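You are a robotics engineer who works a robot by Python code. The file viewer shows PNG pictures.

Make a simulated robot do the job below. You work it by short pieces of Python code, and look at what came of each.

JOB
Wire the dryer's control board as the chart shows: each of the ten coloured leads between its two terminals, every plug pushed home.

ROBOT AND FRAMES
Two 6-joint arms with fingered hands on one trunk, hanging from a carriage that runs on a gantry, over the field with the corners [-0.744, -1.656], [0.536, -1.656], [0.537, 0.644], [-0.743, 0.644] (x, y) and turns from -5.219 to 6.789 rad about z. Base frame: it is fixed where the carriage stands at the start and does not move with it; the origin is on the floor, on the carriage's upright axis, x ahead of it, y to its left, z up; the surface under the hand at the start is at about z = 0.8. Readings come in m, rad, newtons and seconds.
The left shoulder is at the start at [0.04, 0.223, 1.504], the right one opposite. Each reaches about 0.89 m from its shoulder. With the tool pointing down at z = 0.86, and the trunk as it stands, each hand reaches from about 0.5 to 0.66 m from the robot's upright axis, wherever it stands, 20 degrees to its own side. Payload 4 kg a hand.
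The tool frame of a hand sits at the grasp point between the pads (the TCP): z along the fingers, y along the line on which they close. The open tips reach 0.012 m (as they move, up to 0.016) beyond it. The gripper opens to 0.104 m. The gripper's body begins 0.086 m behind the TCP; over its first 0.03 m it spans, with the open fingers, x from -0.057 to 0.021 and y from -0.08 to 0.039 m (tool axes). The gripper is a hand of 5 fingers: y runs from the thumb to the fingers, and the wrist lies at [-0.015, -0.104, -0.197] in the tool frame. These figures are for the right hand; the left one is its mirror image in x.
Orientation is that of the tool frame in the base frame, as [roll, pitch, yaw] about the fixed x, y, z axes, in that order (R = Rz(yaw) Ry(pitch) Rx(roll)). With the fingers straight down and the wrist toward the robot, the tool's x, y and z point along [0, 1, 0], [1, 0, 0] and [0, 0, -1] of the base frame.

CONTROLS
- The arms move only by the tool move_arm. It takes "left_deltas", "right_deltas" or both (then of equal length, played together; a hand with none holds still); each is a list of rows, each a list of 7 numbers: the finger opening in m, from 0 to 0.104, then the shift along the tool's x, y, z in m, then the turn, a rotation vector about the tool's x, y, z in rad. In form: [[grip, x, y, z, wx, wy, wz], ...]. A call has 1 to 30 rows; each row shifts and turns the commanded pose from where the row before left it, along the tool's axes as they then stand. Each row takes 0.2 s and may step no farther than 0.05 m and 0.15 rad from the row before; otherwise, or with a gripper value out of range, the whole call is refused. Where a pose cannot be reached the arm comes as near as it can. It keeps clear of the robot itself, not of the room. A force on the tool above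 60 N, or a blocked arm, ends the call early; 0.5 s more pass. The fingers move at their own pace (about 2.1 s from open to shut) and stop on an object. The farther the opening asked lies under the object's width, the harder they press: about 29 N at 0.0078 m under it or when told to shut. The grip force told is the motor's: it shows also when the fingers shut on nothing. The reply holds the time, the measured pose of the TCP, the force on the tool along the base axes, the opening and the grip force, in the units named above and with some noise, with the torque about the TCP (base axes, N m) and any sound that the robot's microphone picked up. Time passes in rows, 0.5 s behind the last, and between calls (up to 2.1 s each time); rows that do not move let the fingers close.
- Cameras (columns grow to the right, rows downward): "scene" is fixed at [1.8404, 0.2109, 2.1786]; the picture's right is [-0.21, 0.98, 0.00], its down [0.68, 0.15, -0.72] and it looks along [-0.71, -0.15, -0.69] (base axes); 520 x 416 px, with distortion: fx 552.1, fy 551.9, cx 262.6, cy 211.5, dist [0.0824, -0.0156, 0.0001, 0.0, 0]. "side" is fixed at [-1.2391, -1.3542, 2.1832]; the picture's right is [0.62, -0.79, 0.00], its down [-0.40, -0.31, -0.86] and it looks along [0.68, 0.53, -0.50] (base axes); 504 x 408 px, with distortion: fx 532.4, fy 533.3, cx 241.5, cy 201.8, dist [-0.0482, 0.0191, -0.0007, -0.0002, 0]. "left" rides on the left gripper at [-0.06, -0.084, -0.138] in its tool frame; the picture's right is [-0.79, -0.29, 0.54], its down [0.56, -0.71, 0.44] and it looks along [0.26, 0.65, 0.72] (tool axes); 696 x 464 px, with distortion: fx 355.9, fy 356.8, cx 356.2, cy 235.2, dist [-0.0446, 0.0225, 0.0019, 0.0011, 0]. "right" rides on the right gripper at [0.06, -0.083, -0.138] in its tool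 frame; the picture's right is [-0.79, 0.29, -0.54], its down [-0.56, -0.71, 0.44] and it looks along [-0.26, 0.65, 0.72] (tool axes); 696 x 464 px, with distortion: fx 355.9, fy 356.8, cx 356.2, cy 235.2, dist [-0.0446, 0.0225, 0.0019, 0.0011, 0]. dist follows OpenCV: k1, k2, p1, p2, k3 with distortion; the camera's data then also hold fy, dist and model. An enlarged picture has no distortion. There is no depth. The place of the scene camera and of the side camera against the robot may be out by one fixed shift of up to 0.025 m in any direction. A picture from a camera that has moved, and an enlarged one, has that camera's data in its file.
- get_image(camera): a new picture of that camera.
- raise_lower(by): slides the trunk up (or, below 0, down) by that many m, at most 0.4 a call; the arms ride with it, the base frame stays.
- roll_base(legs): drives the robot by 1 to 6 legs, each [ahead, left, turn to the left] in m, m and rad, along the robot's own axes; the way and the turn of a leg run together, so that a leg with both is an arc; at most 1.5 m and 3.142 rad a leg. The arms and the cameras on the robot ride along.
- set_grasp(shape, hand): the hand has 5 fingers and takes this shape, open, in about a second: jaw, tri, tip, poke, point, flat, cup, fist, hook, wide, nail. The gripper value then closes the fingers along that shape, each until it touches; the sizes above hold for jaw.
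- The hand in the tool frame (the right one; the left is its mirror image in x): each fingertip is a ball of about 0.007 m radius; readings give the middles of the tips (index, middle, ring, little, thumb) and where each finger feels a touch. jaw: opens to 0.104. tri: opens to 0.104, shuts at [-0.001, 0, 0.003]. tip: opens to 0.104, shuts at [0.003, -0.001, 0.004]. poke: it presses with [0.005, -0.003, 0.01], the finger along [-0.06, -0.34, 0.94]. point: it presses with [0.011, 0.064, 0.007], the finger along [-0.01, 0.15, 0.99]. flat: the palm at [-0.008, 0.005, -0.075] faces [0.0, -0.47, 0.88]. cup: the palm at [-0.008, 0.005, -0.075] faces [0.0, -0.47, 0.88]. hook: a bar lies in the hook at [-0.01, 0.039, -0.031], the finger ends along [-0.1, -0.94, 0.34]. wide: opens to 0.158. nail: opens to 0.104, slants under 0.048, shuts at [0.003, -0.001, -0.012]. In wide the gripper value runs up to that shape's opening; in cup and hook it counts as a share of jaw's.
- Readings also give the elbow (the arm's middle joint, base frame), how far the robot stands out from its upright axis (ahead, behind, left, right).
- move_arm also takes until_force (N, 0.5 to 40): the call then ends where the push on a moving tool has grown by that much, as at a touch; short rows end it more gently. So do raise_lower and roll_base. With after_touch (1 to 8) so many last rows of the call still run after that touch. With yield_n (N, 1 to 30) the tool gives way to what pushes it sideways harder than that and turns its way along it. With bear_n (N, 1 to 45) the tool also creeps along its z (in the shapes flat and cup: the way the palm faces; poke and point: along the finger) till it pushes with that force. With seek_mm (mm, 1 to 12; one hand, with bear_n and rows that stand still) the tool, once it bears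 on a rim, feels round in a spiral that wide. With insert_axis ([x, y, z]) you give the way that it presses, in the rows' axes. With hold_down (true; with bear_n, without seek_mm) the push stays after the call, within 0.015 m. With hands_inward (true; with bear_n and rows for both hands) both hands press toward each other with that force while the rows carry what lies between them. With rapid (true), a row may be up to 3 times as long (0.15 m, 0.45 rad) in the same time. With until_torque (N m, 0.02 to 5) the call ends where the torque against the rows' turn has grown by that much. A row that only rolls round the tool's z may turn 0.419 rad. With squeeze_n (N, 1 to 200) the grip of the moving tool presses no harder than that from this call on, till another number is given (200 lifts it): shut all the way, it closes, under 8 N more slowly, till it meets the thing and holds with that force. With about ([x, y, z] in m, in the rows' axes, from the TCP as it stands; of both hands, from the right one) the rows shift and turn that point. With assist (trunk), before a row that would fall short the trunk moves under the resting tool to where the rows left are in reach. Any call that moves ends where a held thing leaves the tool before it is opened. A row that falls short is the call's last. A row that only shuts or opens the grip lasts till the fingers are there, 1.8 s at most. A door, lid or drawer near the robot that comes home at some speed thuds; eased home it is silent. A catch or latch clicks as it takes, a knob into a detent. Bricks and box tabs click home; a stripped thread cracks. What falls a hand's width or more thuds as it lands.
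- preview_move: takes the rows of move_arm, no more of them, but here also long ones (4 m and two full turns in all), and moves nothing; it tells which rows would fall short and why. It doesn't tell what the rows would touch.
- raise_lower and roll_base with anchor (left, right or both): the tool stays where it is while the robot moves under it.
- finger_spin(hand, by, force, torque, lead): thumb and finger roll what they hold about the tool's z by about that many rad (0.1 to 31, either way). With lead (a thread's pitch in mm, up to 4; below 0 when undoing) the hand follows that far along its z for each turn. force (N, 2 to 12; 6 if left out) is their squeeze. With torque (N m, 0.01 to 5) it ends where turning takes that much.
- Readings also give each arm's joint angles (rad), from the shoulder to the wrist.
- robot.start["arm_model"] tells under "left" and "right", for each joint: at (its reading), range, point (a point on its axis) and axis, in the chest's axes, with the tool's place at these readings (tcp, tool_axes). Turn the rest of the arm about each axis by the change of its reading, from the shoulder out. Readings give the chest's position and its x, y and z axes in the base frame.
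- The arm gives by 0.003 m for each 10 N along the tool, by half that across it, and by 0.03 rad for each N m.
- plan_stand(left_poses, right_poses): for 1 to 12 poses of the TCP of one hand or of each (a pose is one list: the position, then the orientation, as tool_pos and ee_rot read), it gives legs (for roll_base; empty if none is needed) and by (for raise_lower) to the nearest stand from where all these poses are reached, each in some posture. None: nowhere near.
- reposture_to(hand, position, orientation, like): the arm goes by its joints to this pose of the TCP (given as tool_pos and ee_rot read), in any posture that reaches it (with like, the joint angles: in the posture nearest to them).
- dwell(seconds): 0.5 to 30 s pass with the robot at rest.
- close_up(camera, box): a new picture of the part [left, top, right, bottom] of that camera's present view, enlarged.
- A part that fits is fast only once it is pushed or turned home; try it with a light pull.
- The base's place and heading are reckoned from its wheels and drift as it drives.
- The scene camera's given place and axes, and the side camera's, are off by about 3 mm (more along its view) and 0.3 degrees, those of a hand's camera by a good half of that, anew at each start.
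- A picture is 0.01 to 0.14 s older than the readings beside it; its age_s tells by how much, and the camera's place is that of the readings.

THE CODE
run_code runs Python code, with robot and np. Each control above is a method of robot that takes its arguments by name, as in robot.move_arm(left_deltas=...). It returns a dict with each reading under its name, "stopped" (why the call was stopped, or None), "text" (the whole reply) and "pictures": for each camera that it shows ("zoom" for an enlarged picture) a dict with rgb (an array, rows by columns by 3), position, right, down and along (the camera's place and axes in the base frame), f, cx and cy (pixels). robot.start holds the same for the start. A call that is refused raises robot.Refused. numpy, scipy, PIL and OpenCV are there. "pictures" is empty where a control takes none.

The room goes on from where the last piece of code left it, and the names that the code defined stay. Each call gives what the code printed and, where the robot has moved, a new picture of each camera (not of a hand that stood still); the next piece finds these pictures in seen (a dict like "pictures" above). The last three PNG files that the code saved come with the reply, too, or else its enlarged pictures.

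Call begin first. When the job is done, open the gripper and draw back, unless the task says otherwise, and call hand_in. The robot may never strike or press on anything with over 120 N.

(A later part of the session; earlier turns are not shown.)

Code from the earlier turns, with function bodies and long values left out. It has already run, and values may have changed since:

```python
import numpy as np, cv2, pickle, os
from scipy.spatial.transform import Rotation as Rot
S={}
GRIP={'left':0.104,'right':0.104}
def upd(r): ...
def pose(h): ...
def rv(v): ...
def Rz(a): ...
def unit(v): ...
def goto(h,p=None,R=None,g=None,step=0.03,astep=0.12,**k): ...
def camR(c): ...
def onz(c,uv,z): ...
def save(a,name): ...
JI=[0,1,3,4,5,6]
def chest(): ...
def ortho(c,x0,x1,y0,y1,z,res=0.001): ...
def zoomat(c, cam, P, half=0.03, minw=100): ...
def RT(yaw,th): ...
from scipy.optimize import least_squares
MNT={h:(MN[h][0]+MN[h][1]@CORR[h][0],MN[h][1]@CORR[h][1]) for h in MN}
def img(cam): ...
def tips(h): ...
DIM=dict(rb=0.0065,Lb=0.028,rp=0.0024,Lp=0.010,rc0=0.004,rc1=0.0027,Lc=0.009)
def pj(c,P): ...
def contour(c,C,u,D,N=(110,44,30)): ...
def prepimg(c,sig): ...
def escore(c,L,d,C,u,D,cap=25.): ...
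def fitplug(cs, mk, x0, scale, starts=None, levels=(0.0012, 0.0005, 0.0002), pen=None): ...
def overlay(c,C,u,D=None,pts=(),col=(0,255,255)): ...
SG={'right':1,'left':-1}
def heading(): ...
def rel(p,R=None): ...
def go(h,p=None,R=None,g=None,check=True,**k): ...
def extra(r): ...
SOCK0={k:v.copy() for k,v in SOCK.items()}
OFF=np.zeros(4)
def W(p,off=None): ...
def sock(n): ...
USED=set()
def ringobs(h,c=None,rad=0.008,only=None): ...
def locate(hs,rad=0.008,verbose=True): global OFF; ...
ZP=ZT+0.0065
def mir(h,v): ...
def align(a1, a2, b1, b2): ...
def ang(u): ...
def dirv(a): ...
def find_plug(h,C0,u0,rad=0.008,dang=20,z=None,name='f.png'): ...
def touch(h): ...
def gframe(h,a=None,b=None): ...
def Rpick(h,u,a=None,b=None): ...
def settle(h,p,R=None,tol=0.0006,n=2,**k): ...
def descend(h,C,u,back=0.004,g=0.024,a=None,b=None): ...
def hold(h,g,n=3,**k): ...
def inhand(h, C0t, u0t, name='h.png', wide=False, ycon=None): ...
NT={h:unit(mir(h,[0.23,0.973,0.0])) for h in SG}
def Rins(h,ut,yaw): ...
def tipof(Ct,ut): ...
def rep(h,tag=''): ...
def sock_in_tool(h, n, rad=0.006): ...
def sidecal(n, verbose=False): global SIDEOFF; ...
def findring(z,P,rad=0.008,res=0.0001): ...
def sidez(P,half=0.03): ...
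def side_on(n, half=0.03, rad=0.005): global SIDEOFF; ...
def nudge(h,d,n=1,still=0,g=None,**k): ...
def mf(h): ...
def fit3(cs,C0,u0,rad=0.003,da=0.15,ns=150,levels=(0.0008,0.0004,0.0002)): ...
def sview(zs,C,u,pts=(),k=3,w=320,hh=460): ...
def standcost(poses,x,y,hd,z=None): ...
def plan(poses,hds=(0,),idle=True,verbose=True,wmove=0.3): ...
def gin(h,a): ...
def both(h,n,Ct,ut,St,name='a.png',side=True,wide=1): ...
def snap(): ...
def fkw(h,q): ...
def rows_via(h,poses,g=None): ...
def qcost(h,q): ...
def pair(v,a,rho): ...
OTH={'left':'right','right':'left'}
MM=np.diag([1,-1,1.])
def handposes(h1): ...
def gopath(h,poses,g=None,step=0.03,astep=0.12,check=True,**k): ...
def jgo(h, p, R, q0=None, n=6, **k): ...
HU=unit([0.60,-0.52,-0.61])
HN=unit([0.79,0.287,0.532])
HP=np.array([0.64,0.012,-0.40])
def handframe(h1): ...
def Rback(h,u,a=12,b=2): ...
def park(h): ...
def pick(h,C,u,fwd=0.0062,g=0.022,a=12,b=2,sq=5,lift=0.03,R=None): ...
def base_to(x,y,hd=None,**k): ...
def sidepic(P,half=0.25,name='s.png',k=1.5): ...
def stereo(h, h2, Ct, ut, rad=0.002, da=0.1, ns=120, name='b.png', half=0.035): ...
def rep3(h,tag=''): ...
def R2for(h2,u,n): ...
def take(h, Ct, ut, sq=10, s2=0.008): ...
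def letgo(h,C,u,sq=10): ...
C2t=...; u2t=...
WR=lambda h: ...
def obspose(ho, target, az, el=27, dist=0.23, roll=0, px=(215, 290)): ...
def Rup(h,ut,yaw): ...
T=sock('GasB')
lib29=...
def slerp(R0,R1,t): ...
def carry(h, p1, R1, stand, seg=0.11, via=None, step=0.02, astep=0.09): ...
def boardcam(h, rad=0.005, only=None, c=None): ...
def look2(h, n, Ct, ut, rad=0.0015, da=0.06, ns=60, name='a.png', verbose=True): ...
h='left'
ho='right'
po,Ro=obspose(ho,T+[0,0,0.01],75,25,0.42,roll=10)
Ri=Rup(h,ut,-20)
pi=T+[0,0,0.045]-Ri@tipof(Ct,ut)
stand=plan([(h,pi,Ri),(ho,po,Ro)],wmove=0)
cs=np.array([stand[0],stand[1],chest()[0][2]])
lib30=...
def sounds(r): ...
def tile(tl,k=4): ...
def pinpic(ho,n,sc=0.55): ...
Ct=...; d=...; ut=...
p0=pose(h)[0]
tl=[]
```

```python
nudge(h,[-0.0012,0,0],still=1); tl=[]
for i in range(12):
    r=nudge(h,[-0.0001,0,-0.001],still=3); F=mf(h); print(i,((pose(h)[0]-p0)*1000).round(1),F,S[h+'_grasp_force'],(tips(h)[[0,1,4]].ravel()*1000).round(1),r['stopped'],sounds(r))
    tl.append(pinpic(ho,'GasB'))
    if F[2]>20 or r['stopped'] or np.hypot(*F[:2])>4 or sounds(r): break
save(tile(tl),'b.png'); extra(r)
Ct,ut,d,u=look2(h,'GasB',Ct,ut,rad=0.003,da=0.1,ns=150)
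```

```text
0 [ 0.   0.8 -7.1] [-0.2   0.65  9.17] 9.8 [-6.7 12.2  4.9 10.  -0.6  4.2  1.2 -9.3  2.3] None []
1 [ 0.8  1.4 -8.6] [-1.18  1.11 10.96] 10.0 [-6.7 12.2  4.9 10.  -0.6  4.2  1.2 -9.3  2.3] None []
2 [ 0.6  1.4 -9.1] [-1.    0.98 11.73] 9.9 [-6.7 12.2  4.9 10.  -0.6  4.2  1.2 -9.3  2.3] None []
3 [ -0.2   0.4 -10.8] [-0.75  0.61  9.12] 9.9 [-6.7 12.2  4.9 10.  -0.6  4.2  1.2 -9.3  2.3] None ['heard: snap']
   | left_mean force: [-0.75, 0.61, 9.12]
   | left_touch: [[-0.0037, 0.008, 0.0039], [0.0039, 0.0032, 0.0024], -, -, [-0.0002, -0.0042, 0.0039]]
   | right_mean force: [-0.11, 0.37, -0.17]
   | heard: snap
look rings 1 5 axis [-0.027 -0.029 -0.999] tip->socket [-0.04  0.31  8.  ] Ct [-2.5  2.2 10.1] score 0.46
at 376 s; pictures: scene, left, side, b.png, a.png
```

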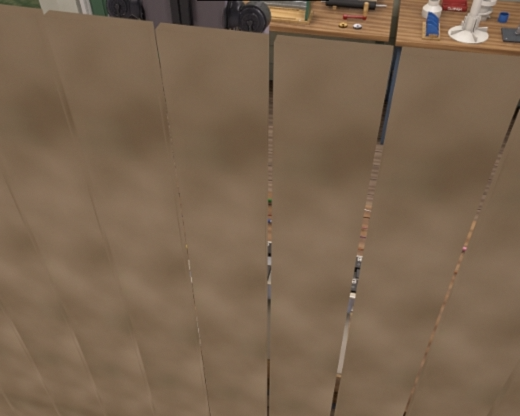

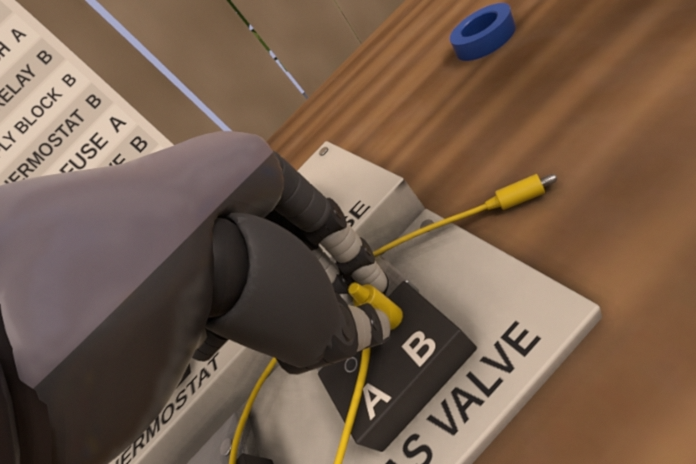

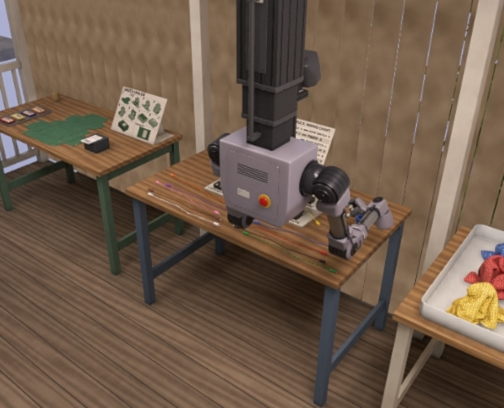

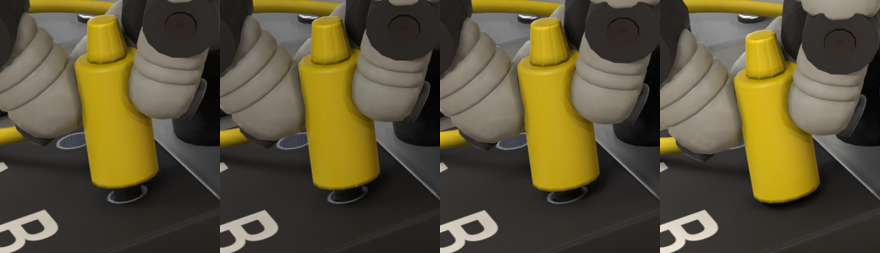

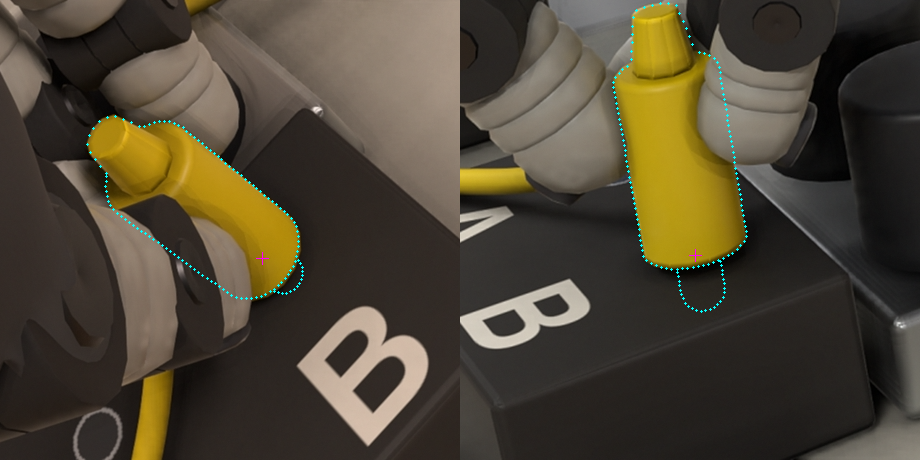

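```python
for i in range(3):
    r=nudge(h,[0,0,-0.001],still=3); F=mf(h); print(i,F,sounds(r))
    if F[2]>13: break
Ct,ut,d,u=look2(h,'GasB',Ct,ut,name=None)
for i in range(12):
    r=nudge(h,[0,0,0.0015 if mf(h)[2]>3 else 0.001],still=3); F=mf(h); print(i,F,sounds(r))
    if F[2]<-2: break
Ct,ut,d,u=look2(h,'GasB',Ct,ut,rad=0.003,ns=100,name=None)
nudge(h,[0,0,-0.002],still=1)
hold(h,0.024,4); tl=[pinpic(ho,'GasB')]
nudge(h,[0,0,0.03],n=6,still=1); tl.append(pinpic(ho,'GasB')); rep3(h)
nudge(h,[0,0,0.05],n=4,still=1); tl.append(pinpic(ho,'GasB'))
USED.add('GasB')
m2,n2=boardcam(ho); z=m2(zoomat(img(ho),ho,sock('GasB')+[0,0,0.012],0.022,minw=70))
mk=lambda x:(sock('GasB')+[0,0,0.013+x[0]]+unit([x[1],x[2],0.])*0 if False else sock('GasB')+np.array([0,0,0.013+x[0]]),np.array([0,0,-1.]),DIM)
x,s=fitplug([z],mk,[0.],[0.001],starts=[[k] for k in np.arange(0,0.006,0.001)],levels=(0.0005,0.0002)); print('gap mm',x*1000,s)
save(overlay(z,*mk(x)),'a.png'); save(tile(tl,3),'b.png')
```

```text
0 [-0.47  0.19  9.34] []
1 [-3.01  0.22 11.76] []
2 [-1.95  0.18 11.65] []
look rings 1 5 axis [-0.038 -0.019 -0.999] tip->socket [0.18 0.49 9.26] Ct [-2.4  2.3 10.4] score 0.45
0 [-0.92 -0.3   9.5 ] []
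1 [-0.03  0.17  5.7 ] []
2 [-0.05  0.49  4.08] []
3 [0.37 0.24 2.56] []
4 [0.86 0.24 0.06] []
5 [ 1.87  0.88 -0.01] []
6 [1.26 0.36 0.11] []
7 [1.68 0.59 0.07] []
8 [ 1.67  0.42 -1.79] []
9 [ 1.61  0.39 -4.04] []
look rings 1 4 axis [ 0.074  0.034 -0.997] tip->socket [-0.16  0.1   8.82] Ct [-1.6  2.3 13.1] score 0.44
 t 392.6 w 0.0246 gf 0.1 F [0.4, 0.6, 0.1] tips [ -5.8  19.9   4.1   9.7  19.1   4.5  -0.2 -20.5   2.4] touch None 
gap mm [-0.1859] 0.26209449768066406
at 394 s; pictures: scene, left, side, a.png, b.png
```

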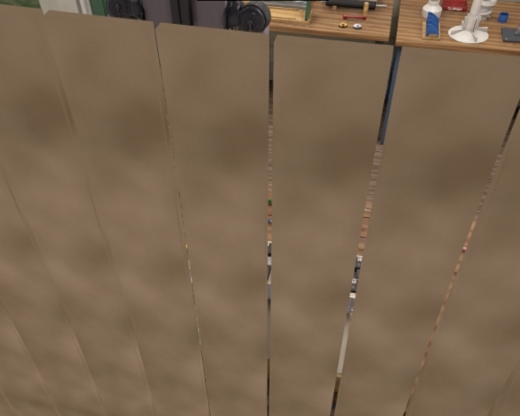

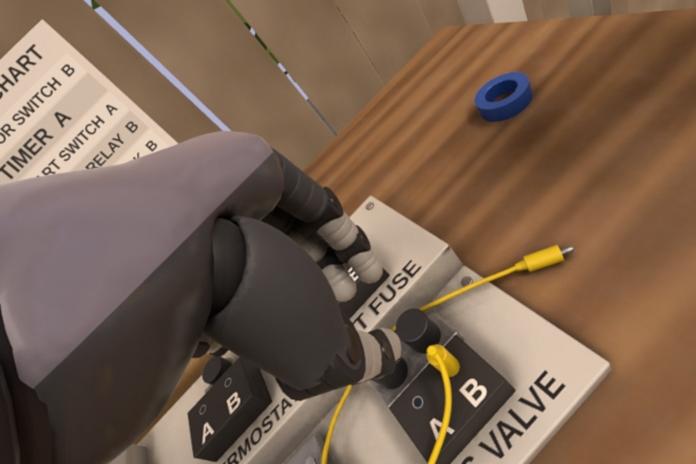

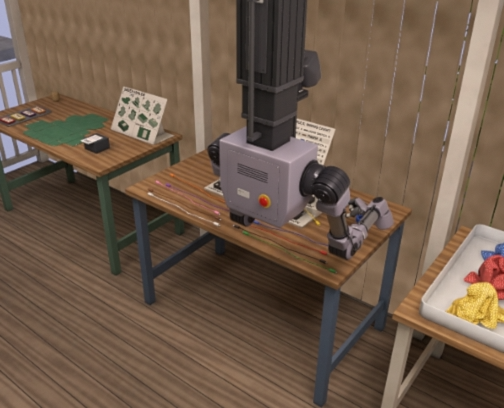

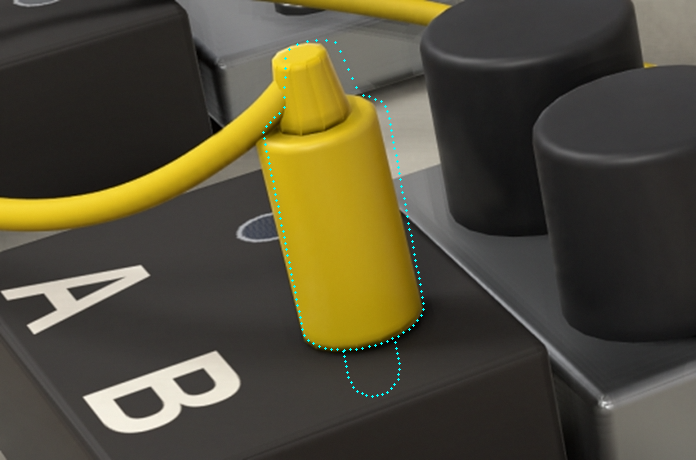

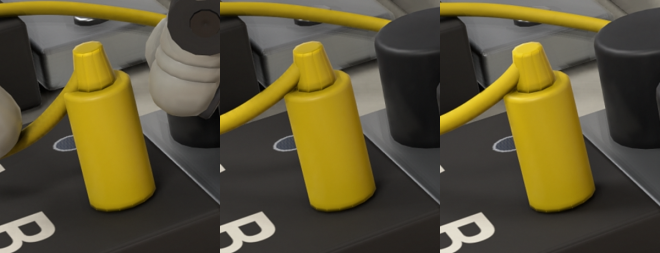

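```python
lib31=r'''
G3={h:mir(h,[-0.001,-0.0012,0.004]) for h in SG}
QN=[0.1,0.3,0,1.5,0,-1,0]
def shape(h,s):
    if S[h+'_shape']!=s:
        upd(robot.set_grasp(shape=s,hand=h)); GRIP[h]=0.1
def raise_to(h,z):
    p,R=pose(h)
    if p[2]<z-0.003: go(h,[p[0],p[1],z],R)
def chest_pose(stand,p,R):
    c=np.array([stand[0],stand[1],chest()[0][2]]); C=Rz(stand[2]); return C.T@(np.array(p)-c),C.T@R
def approach(h,C0,u0,hds=(0,),zl=0.09,rad=0.012,dang=25,z=None,a=12):
    # park the other hand, drive to the pick stand, look at the plug from above
    h2=OTH[h]; C0=np.array([C0[0],C0[1],ZP if z is None else z]); R=Rback(h,u0,a)
    stand=plan([(h,C0+[0,0,0.004],R),(h,C0+[0,0,0.14],R)],hds=hds,wmove=0.05,verbose=False); print('stand',np.round(stand,2))
    for k in (h2,h): raise_to(k,0.99)
    park(h2)
    pl=C0+u0*0.035+[0,0,zl]
    pc,Rc=chest_pose(stand,np.r_[pl[:2],1.0],R); jgo(h,*rel(pc,Rc))
    shape(h,'tip'); shape(h2,'tri'); hold(h2,0.03,1); hold(h,0.022,1)
    base_to(*stand)
    go(h,pl,R); hold(h,0.022,3)
    return find_plug(h,C0,u0,rad=rad,dang=dang,z=z)
def present(h,Ct,ut,Pw,hd=0,zup=0.955):
    # carry the plug to the place Pw and bring the other hand up behind it
    h2=OTH[h]; M=MM if h=='left' else np.eye(3); Cw=Rz(hd)
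    c=np.array([Pw[0],Pw[1],0])-Cw@M@HP; stand=(c[0],c[1],hd)
    P=np.array([Pw[0],Pw[1],chest()[0][2]+HP[2]]); uh,nh=Cw@M@HU,Cw@M@HN
    p,R=pose(h)
    if p[2]<0.93: go(h,[p[0]+np.clip(P[0]-p[0],-0.03,0.03),p[1]+np.clip(P[1]-p[1],-0.05,0.05),0.93],step=0.015)
    R1=align(ut,NT[h],uh,nh); carry(h,P-R1@Ct,R1,stand,step=0.018,astep=0.08); rep(h,'presented')
    p,R=pose(h); C,u=p+R@Ct,R@ut; T=tips(h); n=R@unit(T[0]-T[4])
    R2=R2for(h2,u,n); p2=C-u*0.008-R2@G3[h2]
    side=R2@mir(h2,[-1,0,0])
    jgo(h2,p2-u*0.085+side*0.02,R2,g=0.03)
    Ct,ut,C,u=stereo(h,h2,Ct,ut,rad=0.003,da=0.3,ns=400,name='a.png')
    return Ct,ut
def closein(h,Ct,ut):
    h2=OTH[h]; p,R=pose(h); C,u=p+R@Ct,R@ut; T=tips(h); n=R@unit(T[0]-T[4])
    R2=R2for(h2,u,n); p2=C-u*0.008-R2@G3[h2]
    go(h2,p2-u*0.027,R2,g=0.027,step=0.008,astep=0.06)
'''
open('lib31.py','w').write(lib31); exec(lib31)
c=img('left'); A=onz(c,(544,258),ZP); B=onz(c,(572,250),ZP); print(A,ang(B-A))
C,u,s=approach('right',A,unit(B-A))
```

```text
[ 0.6648 -0.3086  0.806 ] -127.56818105703164
stand [0.12 0.14 0.  ]
plug [ 0.6641 -0.3071  0.806 ] ang -124.3 score 0.54
at 409 s; pictures: scene, right, left, side, f.png
```

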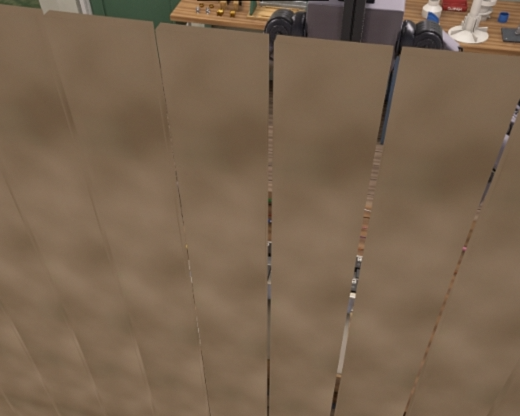

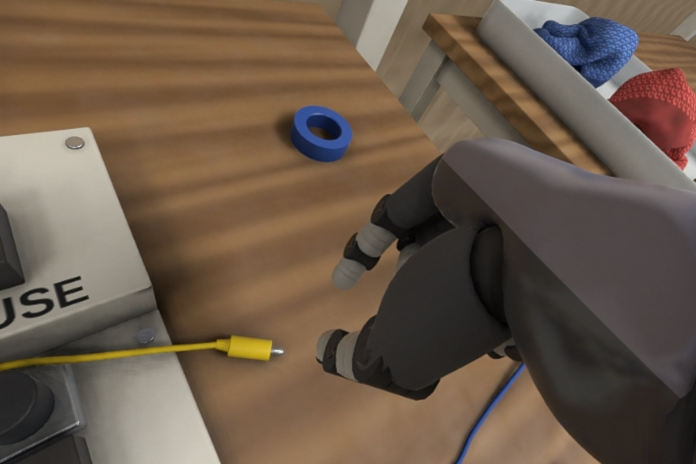

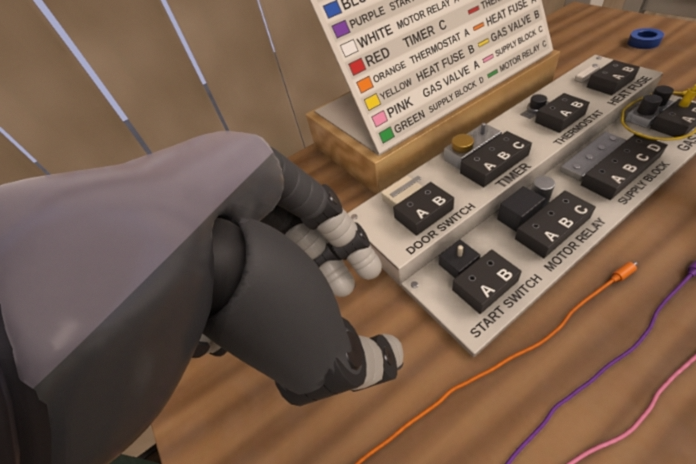

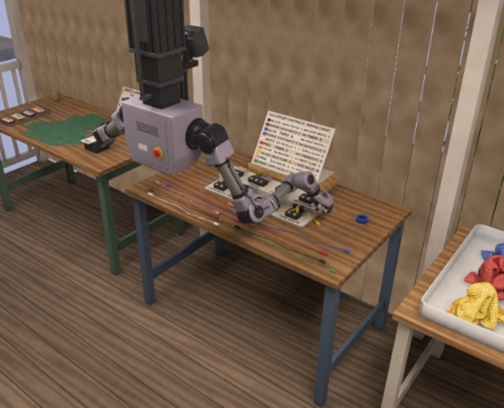

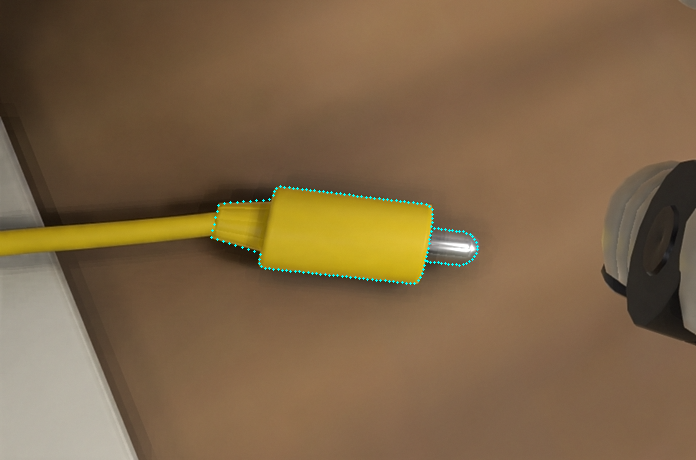

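```python
h='right'
Ct,ut=pick(h,C,u)
Ct,ut,s=inhand(h,Ct,ut,'b.png')
Ct,ut=present(h,Ct,ut,(0.58,-0.44))
```

```text
down: off [ 0.  -0.8  3.5] touch [[0.0019, 0.0185, 0.0122], -, -, -, -] stop True
shut t 415.9 w 0.0062 gf 5.3 F [0.7, 0.4, 2.2] tips [  5.5   9.6   4.1   0.  -12.4   2.8] touch [[0.005, 0.0062, 0.0059], -, -, -, [0.0002, -0.0061, 0.0057]] 
lift t 417.4 w 0.0054 gf 5.0 F [0.2, 0.0, 0.4] tips [  5.5   9.6   4.1  -0.6 -11.1   3.6] touch [[0.004, 0.0063, 0.0062], -, -, -, [0.0014, -0.0066, 0.0047]] 
inhand C [ 9.3306 -2.7735  7.919 ] u [-0.9043  0.3187 -0.284 ] tilt -17.4 pinch back -8.0, axis off n 0.4, across 1.9 score 0.36
presented t 440.1 w 0.0048 gf 5.0 F [0.2, 0.6, -0.4] tips [  5.5   9.6   4.1   0.5 -12.6   3.3] touch [[0.0047, 0.0048, 0.0061], -, -, -, [0.0013, -0.0062, 0.0054]] 
stereo Ct [ 9.6 -3.   8.6] ut [-0.91   0.312 -0.274] cam2 shift -1.7 score 0.44
at 445 s; pictures: scene, right, left, side, b.png, a.png
```

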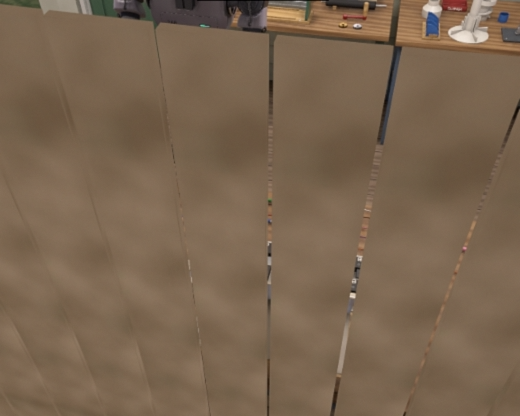

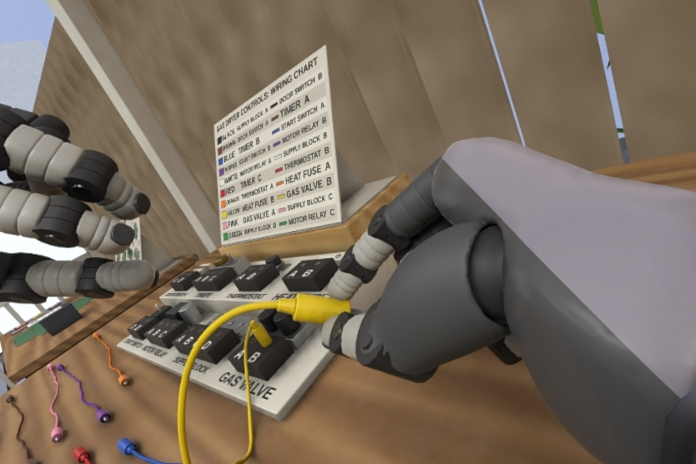

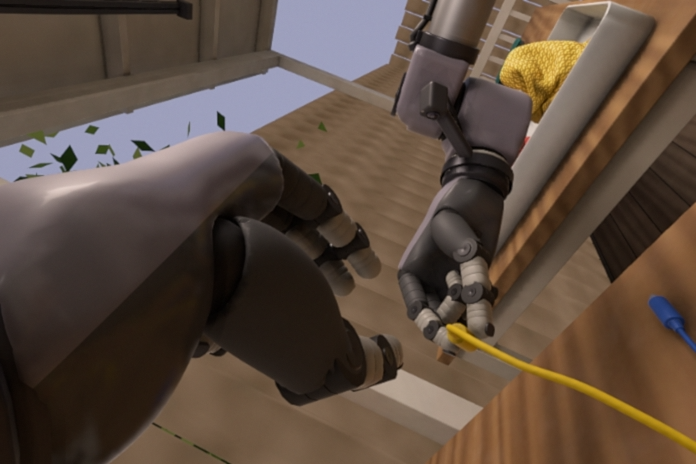

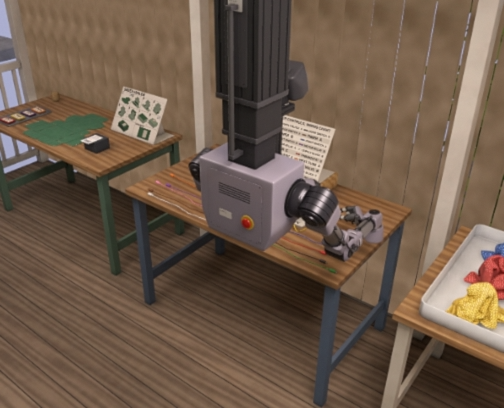

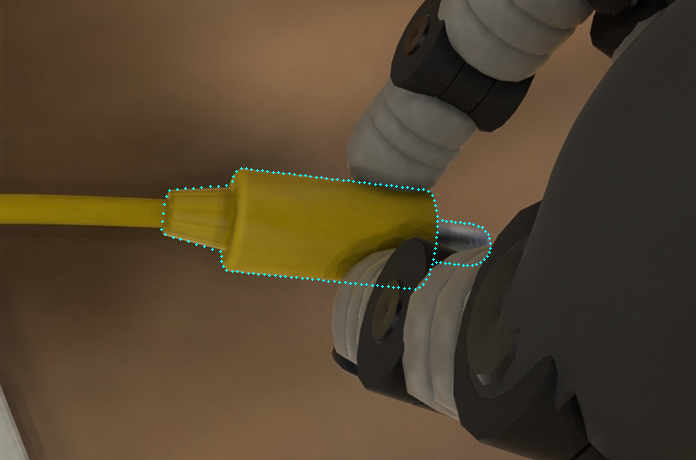

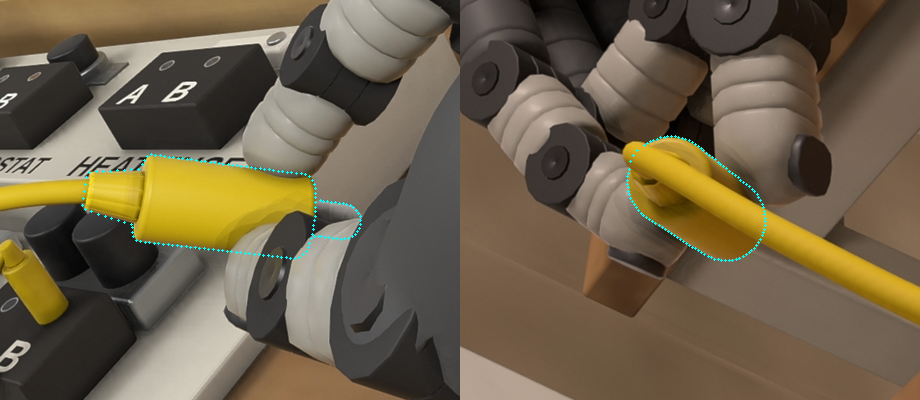

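```python
closein(h,Ct,ut)
Ct,ut,C,u=take(h,Ct,ut)
if touch(OTH[h]).count('[')>=4:
    C2t,u2t=letgo(h,C,u)
```

```text
stereo Ct [ 9.6 -3.   8.8] ut [-0.909  0.314 -0.273] cam2 shift -1.4 score 0.37
pinch ahead 7.3, take behind 6.5
in [-1.6 -0.7  1.9] None
shut t 454.3 w 0.0056 gf 5.9 F [-0.2, 0.2, 1.3] tips [ -7.    6.8   3.8  10.7   8.7   3.3  -0.4 -12.8   2.3] touch [[-0.0057, 0.0053, 0.0064], [0.0064, 0.0038, 0.0046], -, -, [0.0019, -0.0081, 0.0024]] 
held t 459.8 w 0.0048 gf 6.8 F [-0.4, 0.7, 0.0] tips [ -6.1   8.3   4.7  10.7   8.7   3.3   0.3 -12.2   3.2] touch [[-0.0019, 0.0043, 0.0041], [0.0068, 0.0039, 0.0042], -, -, [0.0024, -0.0068, 0.0029]] 
stereo Ct [ 2.4 -0.6 10.9] ut [0.078 0.034 0.996] cam2 shift 0.0 score 0.27
at 460 s; pictures: scene, right, left, side, a.png, b.png
```

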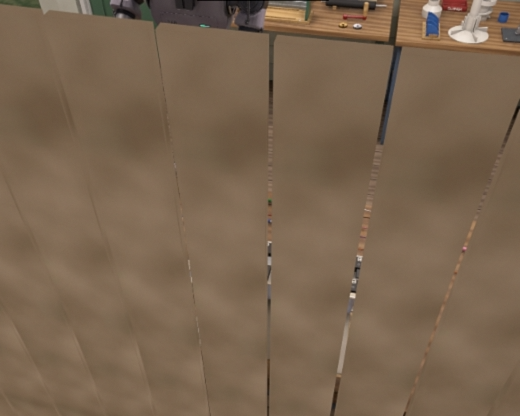

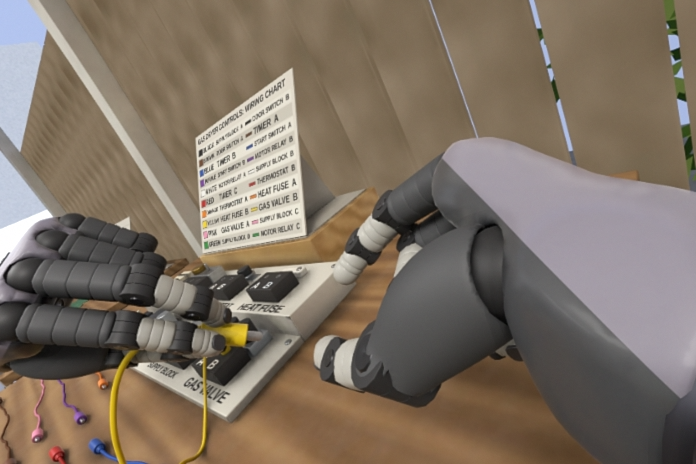

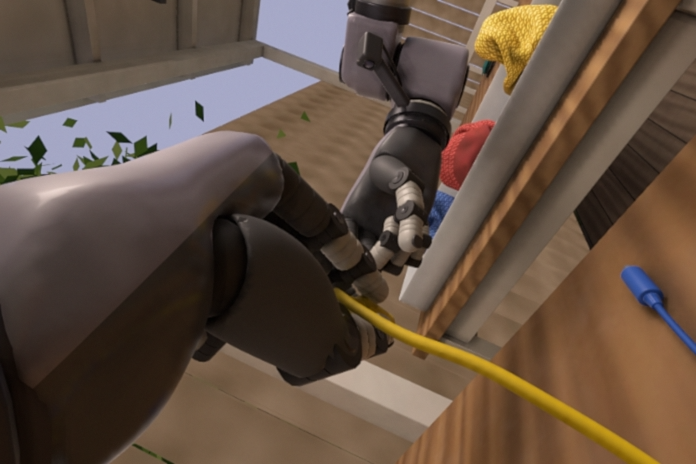

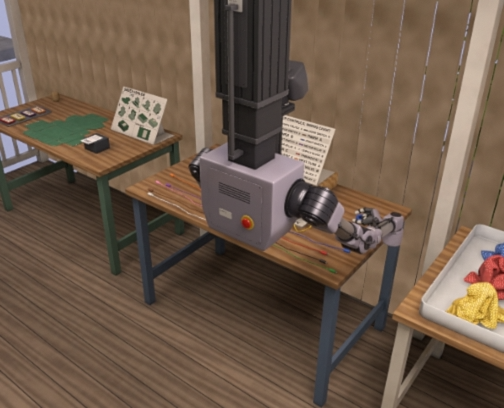

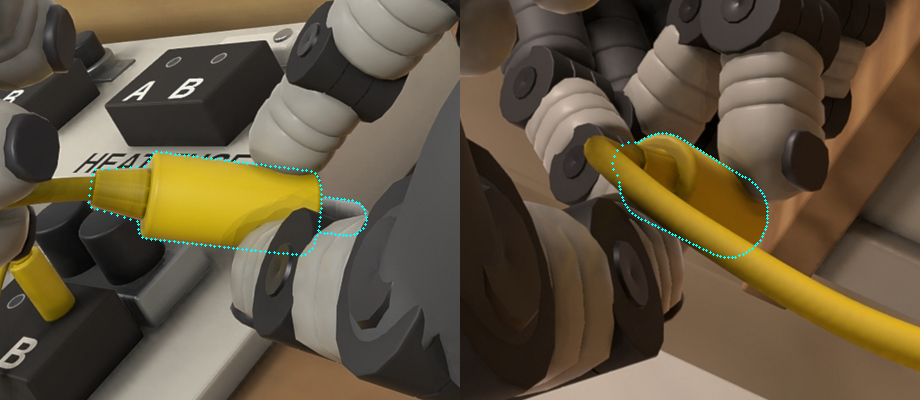

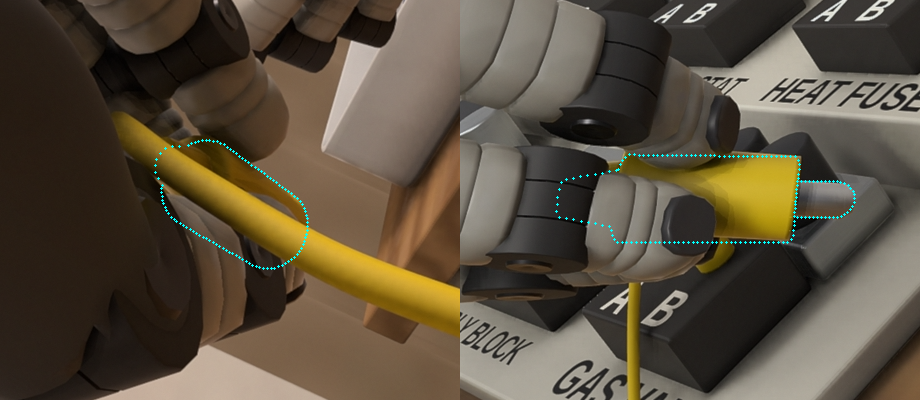

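```python
lib32=r'''
def to_socket(h,n,Ct,ut,yaw=20,az=75,via=(),el=25,dist=0.42,hgt=0.045,zc=0.985):
    ho=OTH[h]; T=sock(n); s=SG[ho]
    po,Ro=obspose(ho,T+[0,0,0.01],az*s,el,dist,roll=10); Ri=Rup(h,ut,-s*yaw)
    pi=T+[0,0,hgt]-Ri@tipof(Ct,ut)
    stand=plan([(h,pi,Ri),(ho,po,Ro)],wmove=0,verbose=False)
    pc,Rc=chest_pose(stand,po+[0,0,0.07],Ro)
    jgo(ho,*rel(pc,Rc),q0=S[ho+'_joint angles'],g=0.02)
    for v in via:
        pv=np.array([v[0],v[1],v[2] if len(v)>2 else zc])
        carry(h,pv,Ri,(stand[0]+pv[0]-pi[0],stand[1]+pv[1]-pi[1],stand[2]))
    carry(h,np.r_[pi[:2],max(zc,pi[2]+0.02)],Ri,stand)
    go(ho,po,Ro); go(h,pi,Ri,step=0.01); rep3(h)
    locate([ho])
    return look2(h,n,Ct,ut,rad=0.003,da=0.12,ns=200)
def gapcheck(ho,n,name='c.png'):
    m2,n2=boardcam(ho); z=m2(zoomat(img(ho),ho,sock(n)+[0,0,0.013],0.022,minw=70))
    v=unit(np.cross(z['along'] if False else sock(n)-z['position'],[0,0,1]))
    def mk(x):
        u=unit(np.array([0,0,-1.])+v*x[1]); return sock(n)+v*x[2]-u*(0.013+x[0]),u,DIM
    x,s=fitplug([z],mk,[0.,0,0],[0.001,0.03,0.0003],starts=[[k,t,0] for k in np.arange(0,0.007,0.001) for t in (-0.06,0,0.06)],levels=(0.0005,0.0002))
    print('gap %.1f mm, lean %.1f deg, score %.2f, rings %d'%(x[0]*1000,np.degrees(x[1]),s,n2))
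    a=overlay(z,*mk(x)[:2])[:,150:550]
    if name: save(a,name)
    return a
'''
open('lib32.py','w').write(lib32); exec(lib32)
h='left'
Ct,ut,d,u=to_socket(h,'FuseB',C2t,u2t,via=[(0.72,-0.42)])
```

```text
t 481.2 w 0.0046 gf 6.7 F [-0.8, 0.0, 0.1] tips [ -6.8   6.6   3.6  10.7   8.7   3.3   0.3 -12.2   3.2] touch [[-0.0014, 0.0037, 0.0045], [0.0068, 0.0045, 0.0039], -, -, [0.0017, -0.0065, 0.0035]] 
locate 18 OFF mm/mrad [ 0.149   0.5121 -2.273   0.8516] rms 0.07
look rings 2 18 axis [-0.088 -0.011 -0.996] tip->socket [  2.97  -0.54 -44.09] Ct [ 2.8 -0.4 10.9] score 0.34
at 481 s; pictures: scene, right, left, side, a.png
```

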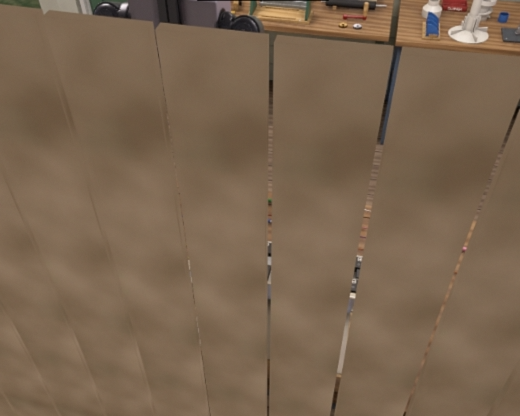

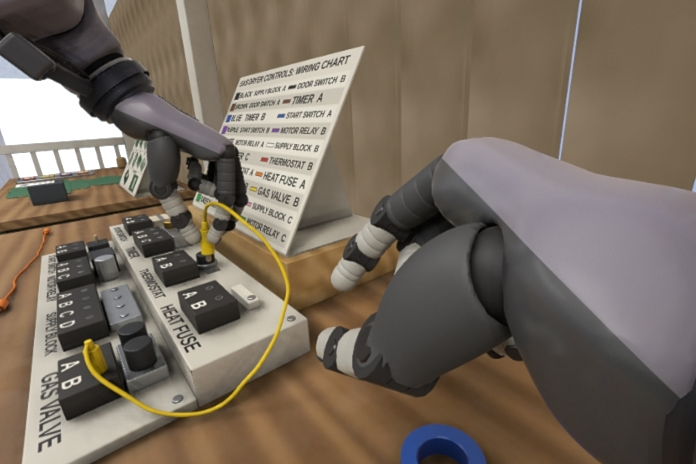

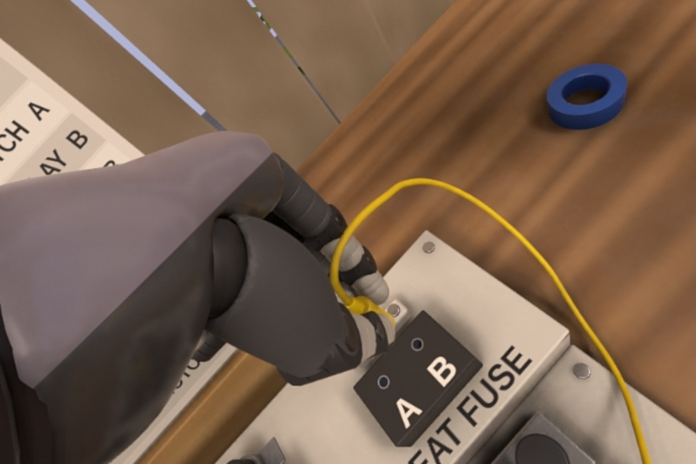

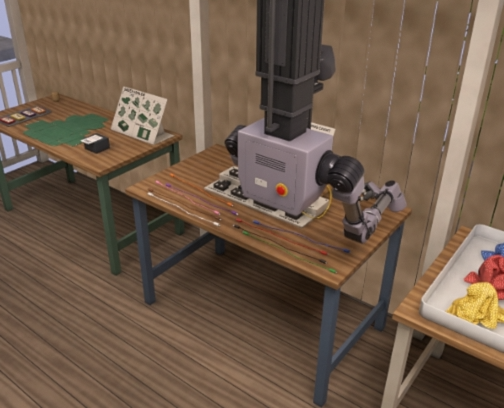

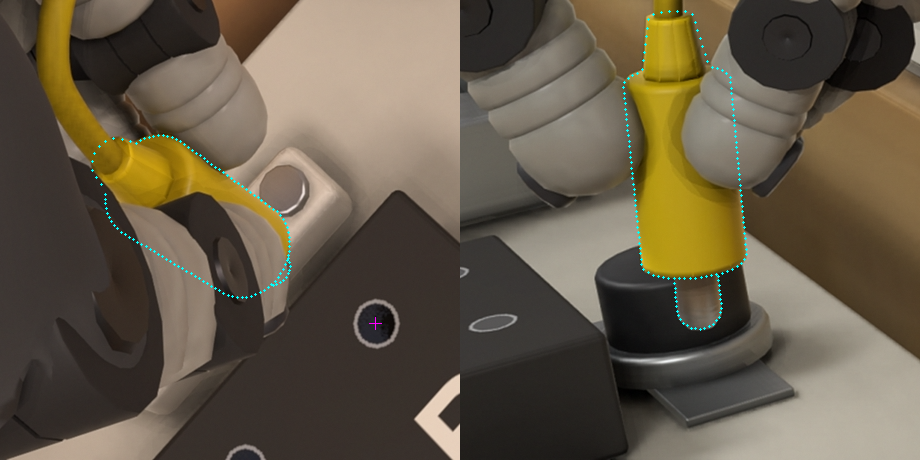

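```python
lib33=r'''
def boardcam(h,rad=0.008,only=None,c=None):
    ob=ringobs(h,rad=rad,only=only,c=c)
    if not ob: return (lambda z:z),0
    o=np.array(ob[0][1]['position'])
    def X(x,m): return rv(x[3:]).T@(sock(m)+x[:3]-o)
    def f(x):
        out=[]
        for m,z,Q,s in ob:
            d=unit(Q-o); e=X(x,m); out+=list((e-d*(e@d))/0.00008)
        return np.r_[out,x[:2]/0.0015,x[2]/0.001,x[3:]/0.002]
    x=least_squares(f,np.zeros(6),x_scale=0.001,loss='soft_l1').x
    def mend(z):
        z=dict(z); Rc=rv(x[3:])@camR(z); z.update(position=np.array(z['position'])-x[:3],right=Rc[:,0],down=Rc[:,1],along=Rc[:,2]); return z
    return mend,len(ob)
def align_over(h,n,Ct,ut,d,u):
    OFF[2]=0
    for k in range(2):
        p,R=pose(h); Q=rv(np.cross(u,[0,0,-1.])) if np.hypot(*u[:2])>0.02 else np.eye(3)
        tp=p+R@tipof(Ct,ut); R1=Q@R; hz=0.02 if (k==0 and d[2]<-0.03) else 0.007
        goto(h,tp+d+[0,0,hz]-R1@tipof(Ct,ut),R1,step=0.008,astep=0.05)
        Ct,ut,d,u=look2(h,n,Ct,ut)
        if hz<0.01: break
    for i in range(4):
        if np.hypot(*d[:2])<0.0006: break
        nudge(h,[d[0]*0.8,d[1]*0.8,min(0,d[2]+0.0035)*0.6],still=1)
        Ct,ut,d,u=look2(h,n,Ct,ut)
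    return Ct,ut,d,u
def push(h,n,Ct,ut,d):
    ho=OTH[h]; tl=[]; snap=False; log=[]
    nudge(h,[d[0]*0.5,d[1]*0.5,d[2]-0.001],n=3,still=2); F=mf(h); checks=[3.0,7.5]
    for i in range(26):
        r=nudge(h,[0,0,-0.001],still=3); F=mf(h); log.append('%.1f'%F[2]); snap=snap or any('snap' in s for s in sounds(r))
        if r['stopped']: print(log); raise RuntimeError(r['stopped'])
        if snap: log.append('SNAP'); break
        if checks and F[2]>checks[0]:
            checks.pop(0); Ct,ut,d,u=look2(h,n,Ct,ut,rad=0.002,da=0.08,ns=80); print('   F',F); tl.append(pinpic(ho,n))
            if d[2]<0.0012 or np.hypot(*d[:2])>0.002: print(log); save(tile(tl),'b.png'); raise RuntimeError('pin not in the hole')
            if np.hypot(*u[:2])>0.25: print(log); save(tile(tl),'b.png'); raise RuntimeError('plug leans')
            if np.hypot(*u[:2])>0.03: r=nudge(h,np.r_[np.clip(u[:2]*0.024,-0.002,0.002),0],still=1); snap=snap or any('snap' in s for s in sounds(r))
        if F[2]>17 or np.hypot(*F[:2])>4.5: break
    print('Fz',' '.join(log),'F',F); tl.append(pinpic(ho,n))
    if not snap: save(tile(tl),'b.png'); raise RuntimeError('no snap')
    for i in range(3):
        r=nudge(h,[0,0,-0.001],still=3)
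        if mf(h)[2]>12: break
    print('seated at',mf(h)); return Ct,ut,tl
def release(h,n,tl=None,up=0.09):
    ho=OTH[h]; tl=list(tl or [])
    nudge(h,[0,0,min(0.007,max(0,mf(h)[2]-1)*0.0006)],n=3,still=3); print('eased',mf(h))
    hold(h,0.024,4); USED.add(n)
    r=nudge(h,[0,0,0.03],n=8,until_force=3)
    if r['stopped']: raise RuntimeError('caught on the way up')
    r=nudge(h,[0,0,up-0.03],n=10,until_force=3)
    if r['stopped']: raise RuntimeError('caught on the way up')
    a=gapcheck(ho,n,None); tl.append(cv2.resize(a,None,fx=0.55,fy=0.55,interpolation=cv2.INTER_AREA)); save(tile(tl),'b.png')
'''
open('lib33.py','w').write(lib33); exec(lib33)
Ct,ut,d,u=align_over(h,'FuseB',Ct,ut,d,u)
Ct,ut,tl=push(h,'FuseB',Ct,ut,d)
release(h,'FuseB',tl)
```

```text
look rings 2 14 axis [-0.006  0.001 -1.   ] tip->socket [  0.48   0.37 -19.91] Ct [ 2.4 -0.9  9.7] score 0.34
look rings 1 8 axis [-0.008 -0.002 -1.   ] tip->socket [-0.85  0.35 -6.98] Ct [ 2.7 -0.5 10.5] score 0.35
look rings 1 8 axis [-0.006 -0.001 -1.   ] tip->socket [ 0.27  0.36 -4.99] Ct [ 2.6 -0.6 10.2] score 0.35
look rings 1 7 axis [-0.011 -0.008 -1.   ] tip->socket [0.32 0.39 2.57] Ct [ 2.6 -0.9  9.8] score 0.34
   F [0.24 0.59 3.12]
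look rings 0 11 axis [-0.061 -0.045 -0.997] tip->socket [0.3  1.47 4.03] Ct [ 2.6 -0.7  8.2] score 0.30
   F [-0.66  0.    8.09]
Fz 1.6 2.4 3.1 4.0 5.2 5.0 6.3 7.5 8.1 7.6 10.1 11.6 9.1 SNAP F [-0.37  0.24  9.09]
seated at [-0.72  0.96 11.03]
eased [2.07 1.51 2.25]
gap -0.5 mm, lean -0.0 deg, score 0.52, rings 7
at 508 s; pictures: scene, left, side, a.png, b.png
```

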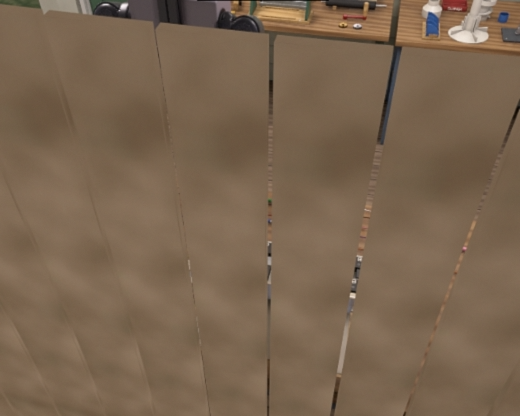

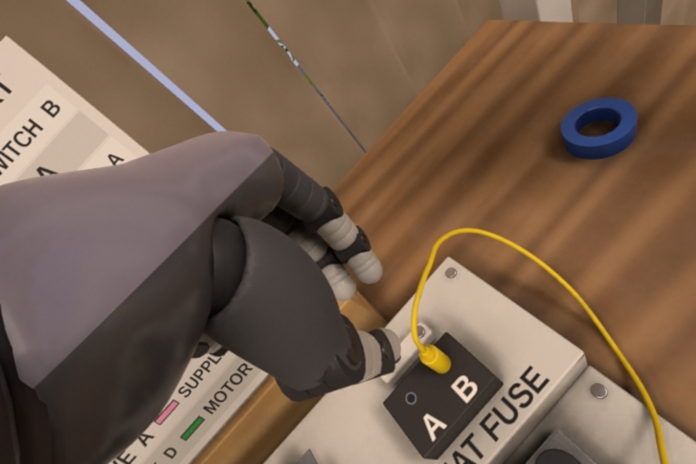

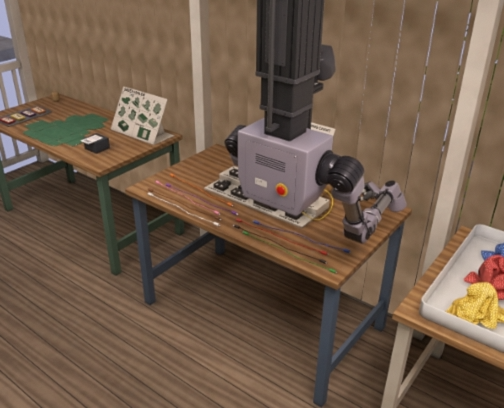

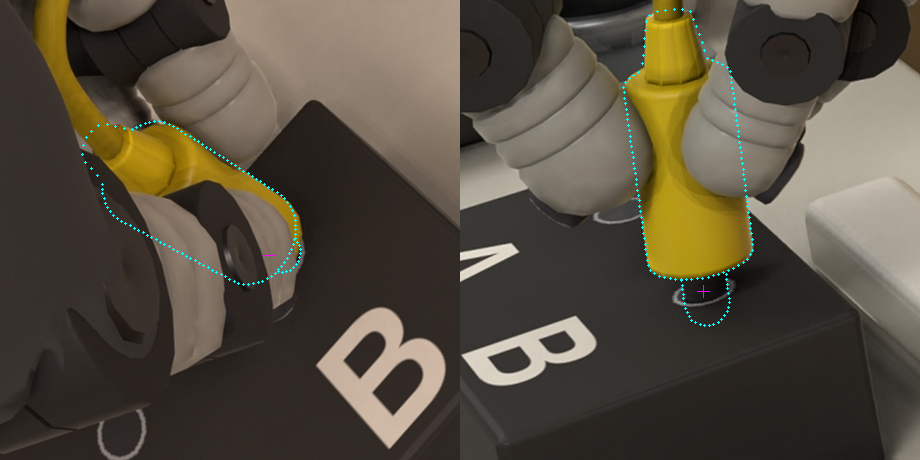

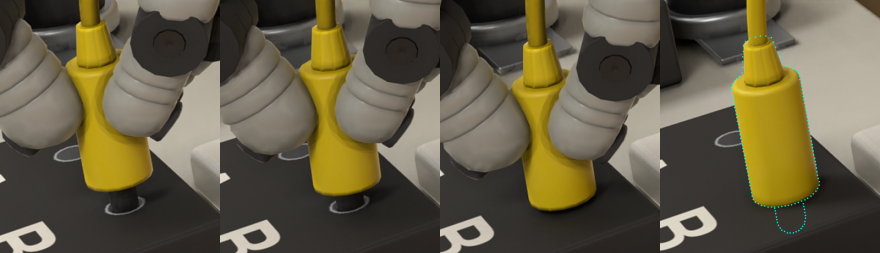

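```python
raise_to('right',1.04); raise_to('left',1.02)
c=chest()[0]; base_to(c[0]-0.15,c[1]+0.25)
go('left',[0.60,0.09,0.97],RT(-15,0))
locate(['left']); OFF[2]=0
m,nr=boardcam('left'); c=img('left'); LT={}
LO=np.array([-0.0235,0,0])
for n in ('SupA','SupB','SupC','SupD'):
    Pn=sock(n)+LO; z=m(zoomat(c,'left',Pn,0.016)); a=ortho(z,Pn[0]-0.011,Pn[0]+0.011,Pn[1]-0.011,Pn[1]+0.011,Pn[2],0.0002)
    LT[n[-1]]=cv2.cvtColor(a,cv2.COLOR_RGB2GRAY).astype(np.float32)
save(np.hstack([LT[k] for k in 'ABCD']),'a.png'); print([LT[k].shape for k in LT],nr)
def findletter(z,n,rad=0.008,res=0.0002):
    P=sock(n)+LO; T=LT[n[-1]]; m_=0.011+rad
    a=ortho(z,P[0]-m_,P[0]+m_,P[1]-m_,P[1]+m_,P[2],res); g=cv2.cvtColor(a,cv2.COLOR_RGB2GRAY).astype(np.float32)
    M=cv2.matchTemplate(g,T,cv2.TM_CCOEFF_NORMED); _,s,_,loc=cv2.minMaxLoc(M)
    return np.array([P[0]+rad-loc[1]*res,P[1]+rad-loc[0]*res,P[2]]),s
for n in SOCK0:
    z=zoomat(c,'left',sock(n)+LO,0.02)
    if z is not None:
        Q,s=findletter(m(z),n); print(n,((Q-sock(n)-LO)*1000).round(1),round(s,2))
```

```text
locate 9 OFF mm/mrad [-0.0627 -0.0035  0.5791 -0.6404] rms 0.05
[(111, 110), (111, 110), (111, 110), (111, 110)] 9
DoorA [-0.2 -0.2  0. ] 0.99
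DoorB [-0.2  0.   0. ] 0.52
TimerA [-1.8  8.   0. ] 0.23
TimerB [8. 1. 0.] 0.44
TimerC [-3.2 -7.4  0. ] 0.32
ThermoA [-0.2  0.2  0. ] 0.99
ThermoB [-0.2  0.2  0. ] 1.0
FuseA [-0.2  0.4  0. ] 1.0
FuseB [-0.2  0.4  0. ] 0.99
RelayA [ 0.  -0.2  0. ] 1.0
RelayB [ 0.  -0.2  0. ] 0.9
RelayC [0. 0. 0.] 1.0
SupA [0. 0. 0.] 1.0
SupB [0. 0. 0.] 1.0
SupC [0. 0. 0.] 1.0
SupD [0. 0. 0.] 1.0
GasA [0.  0.4 0. ] 0.97
at 513 s; pictures: scene, right, left, side, a.png
```

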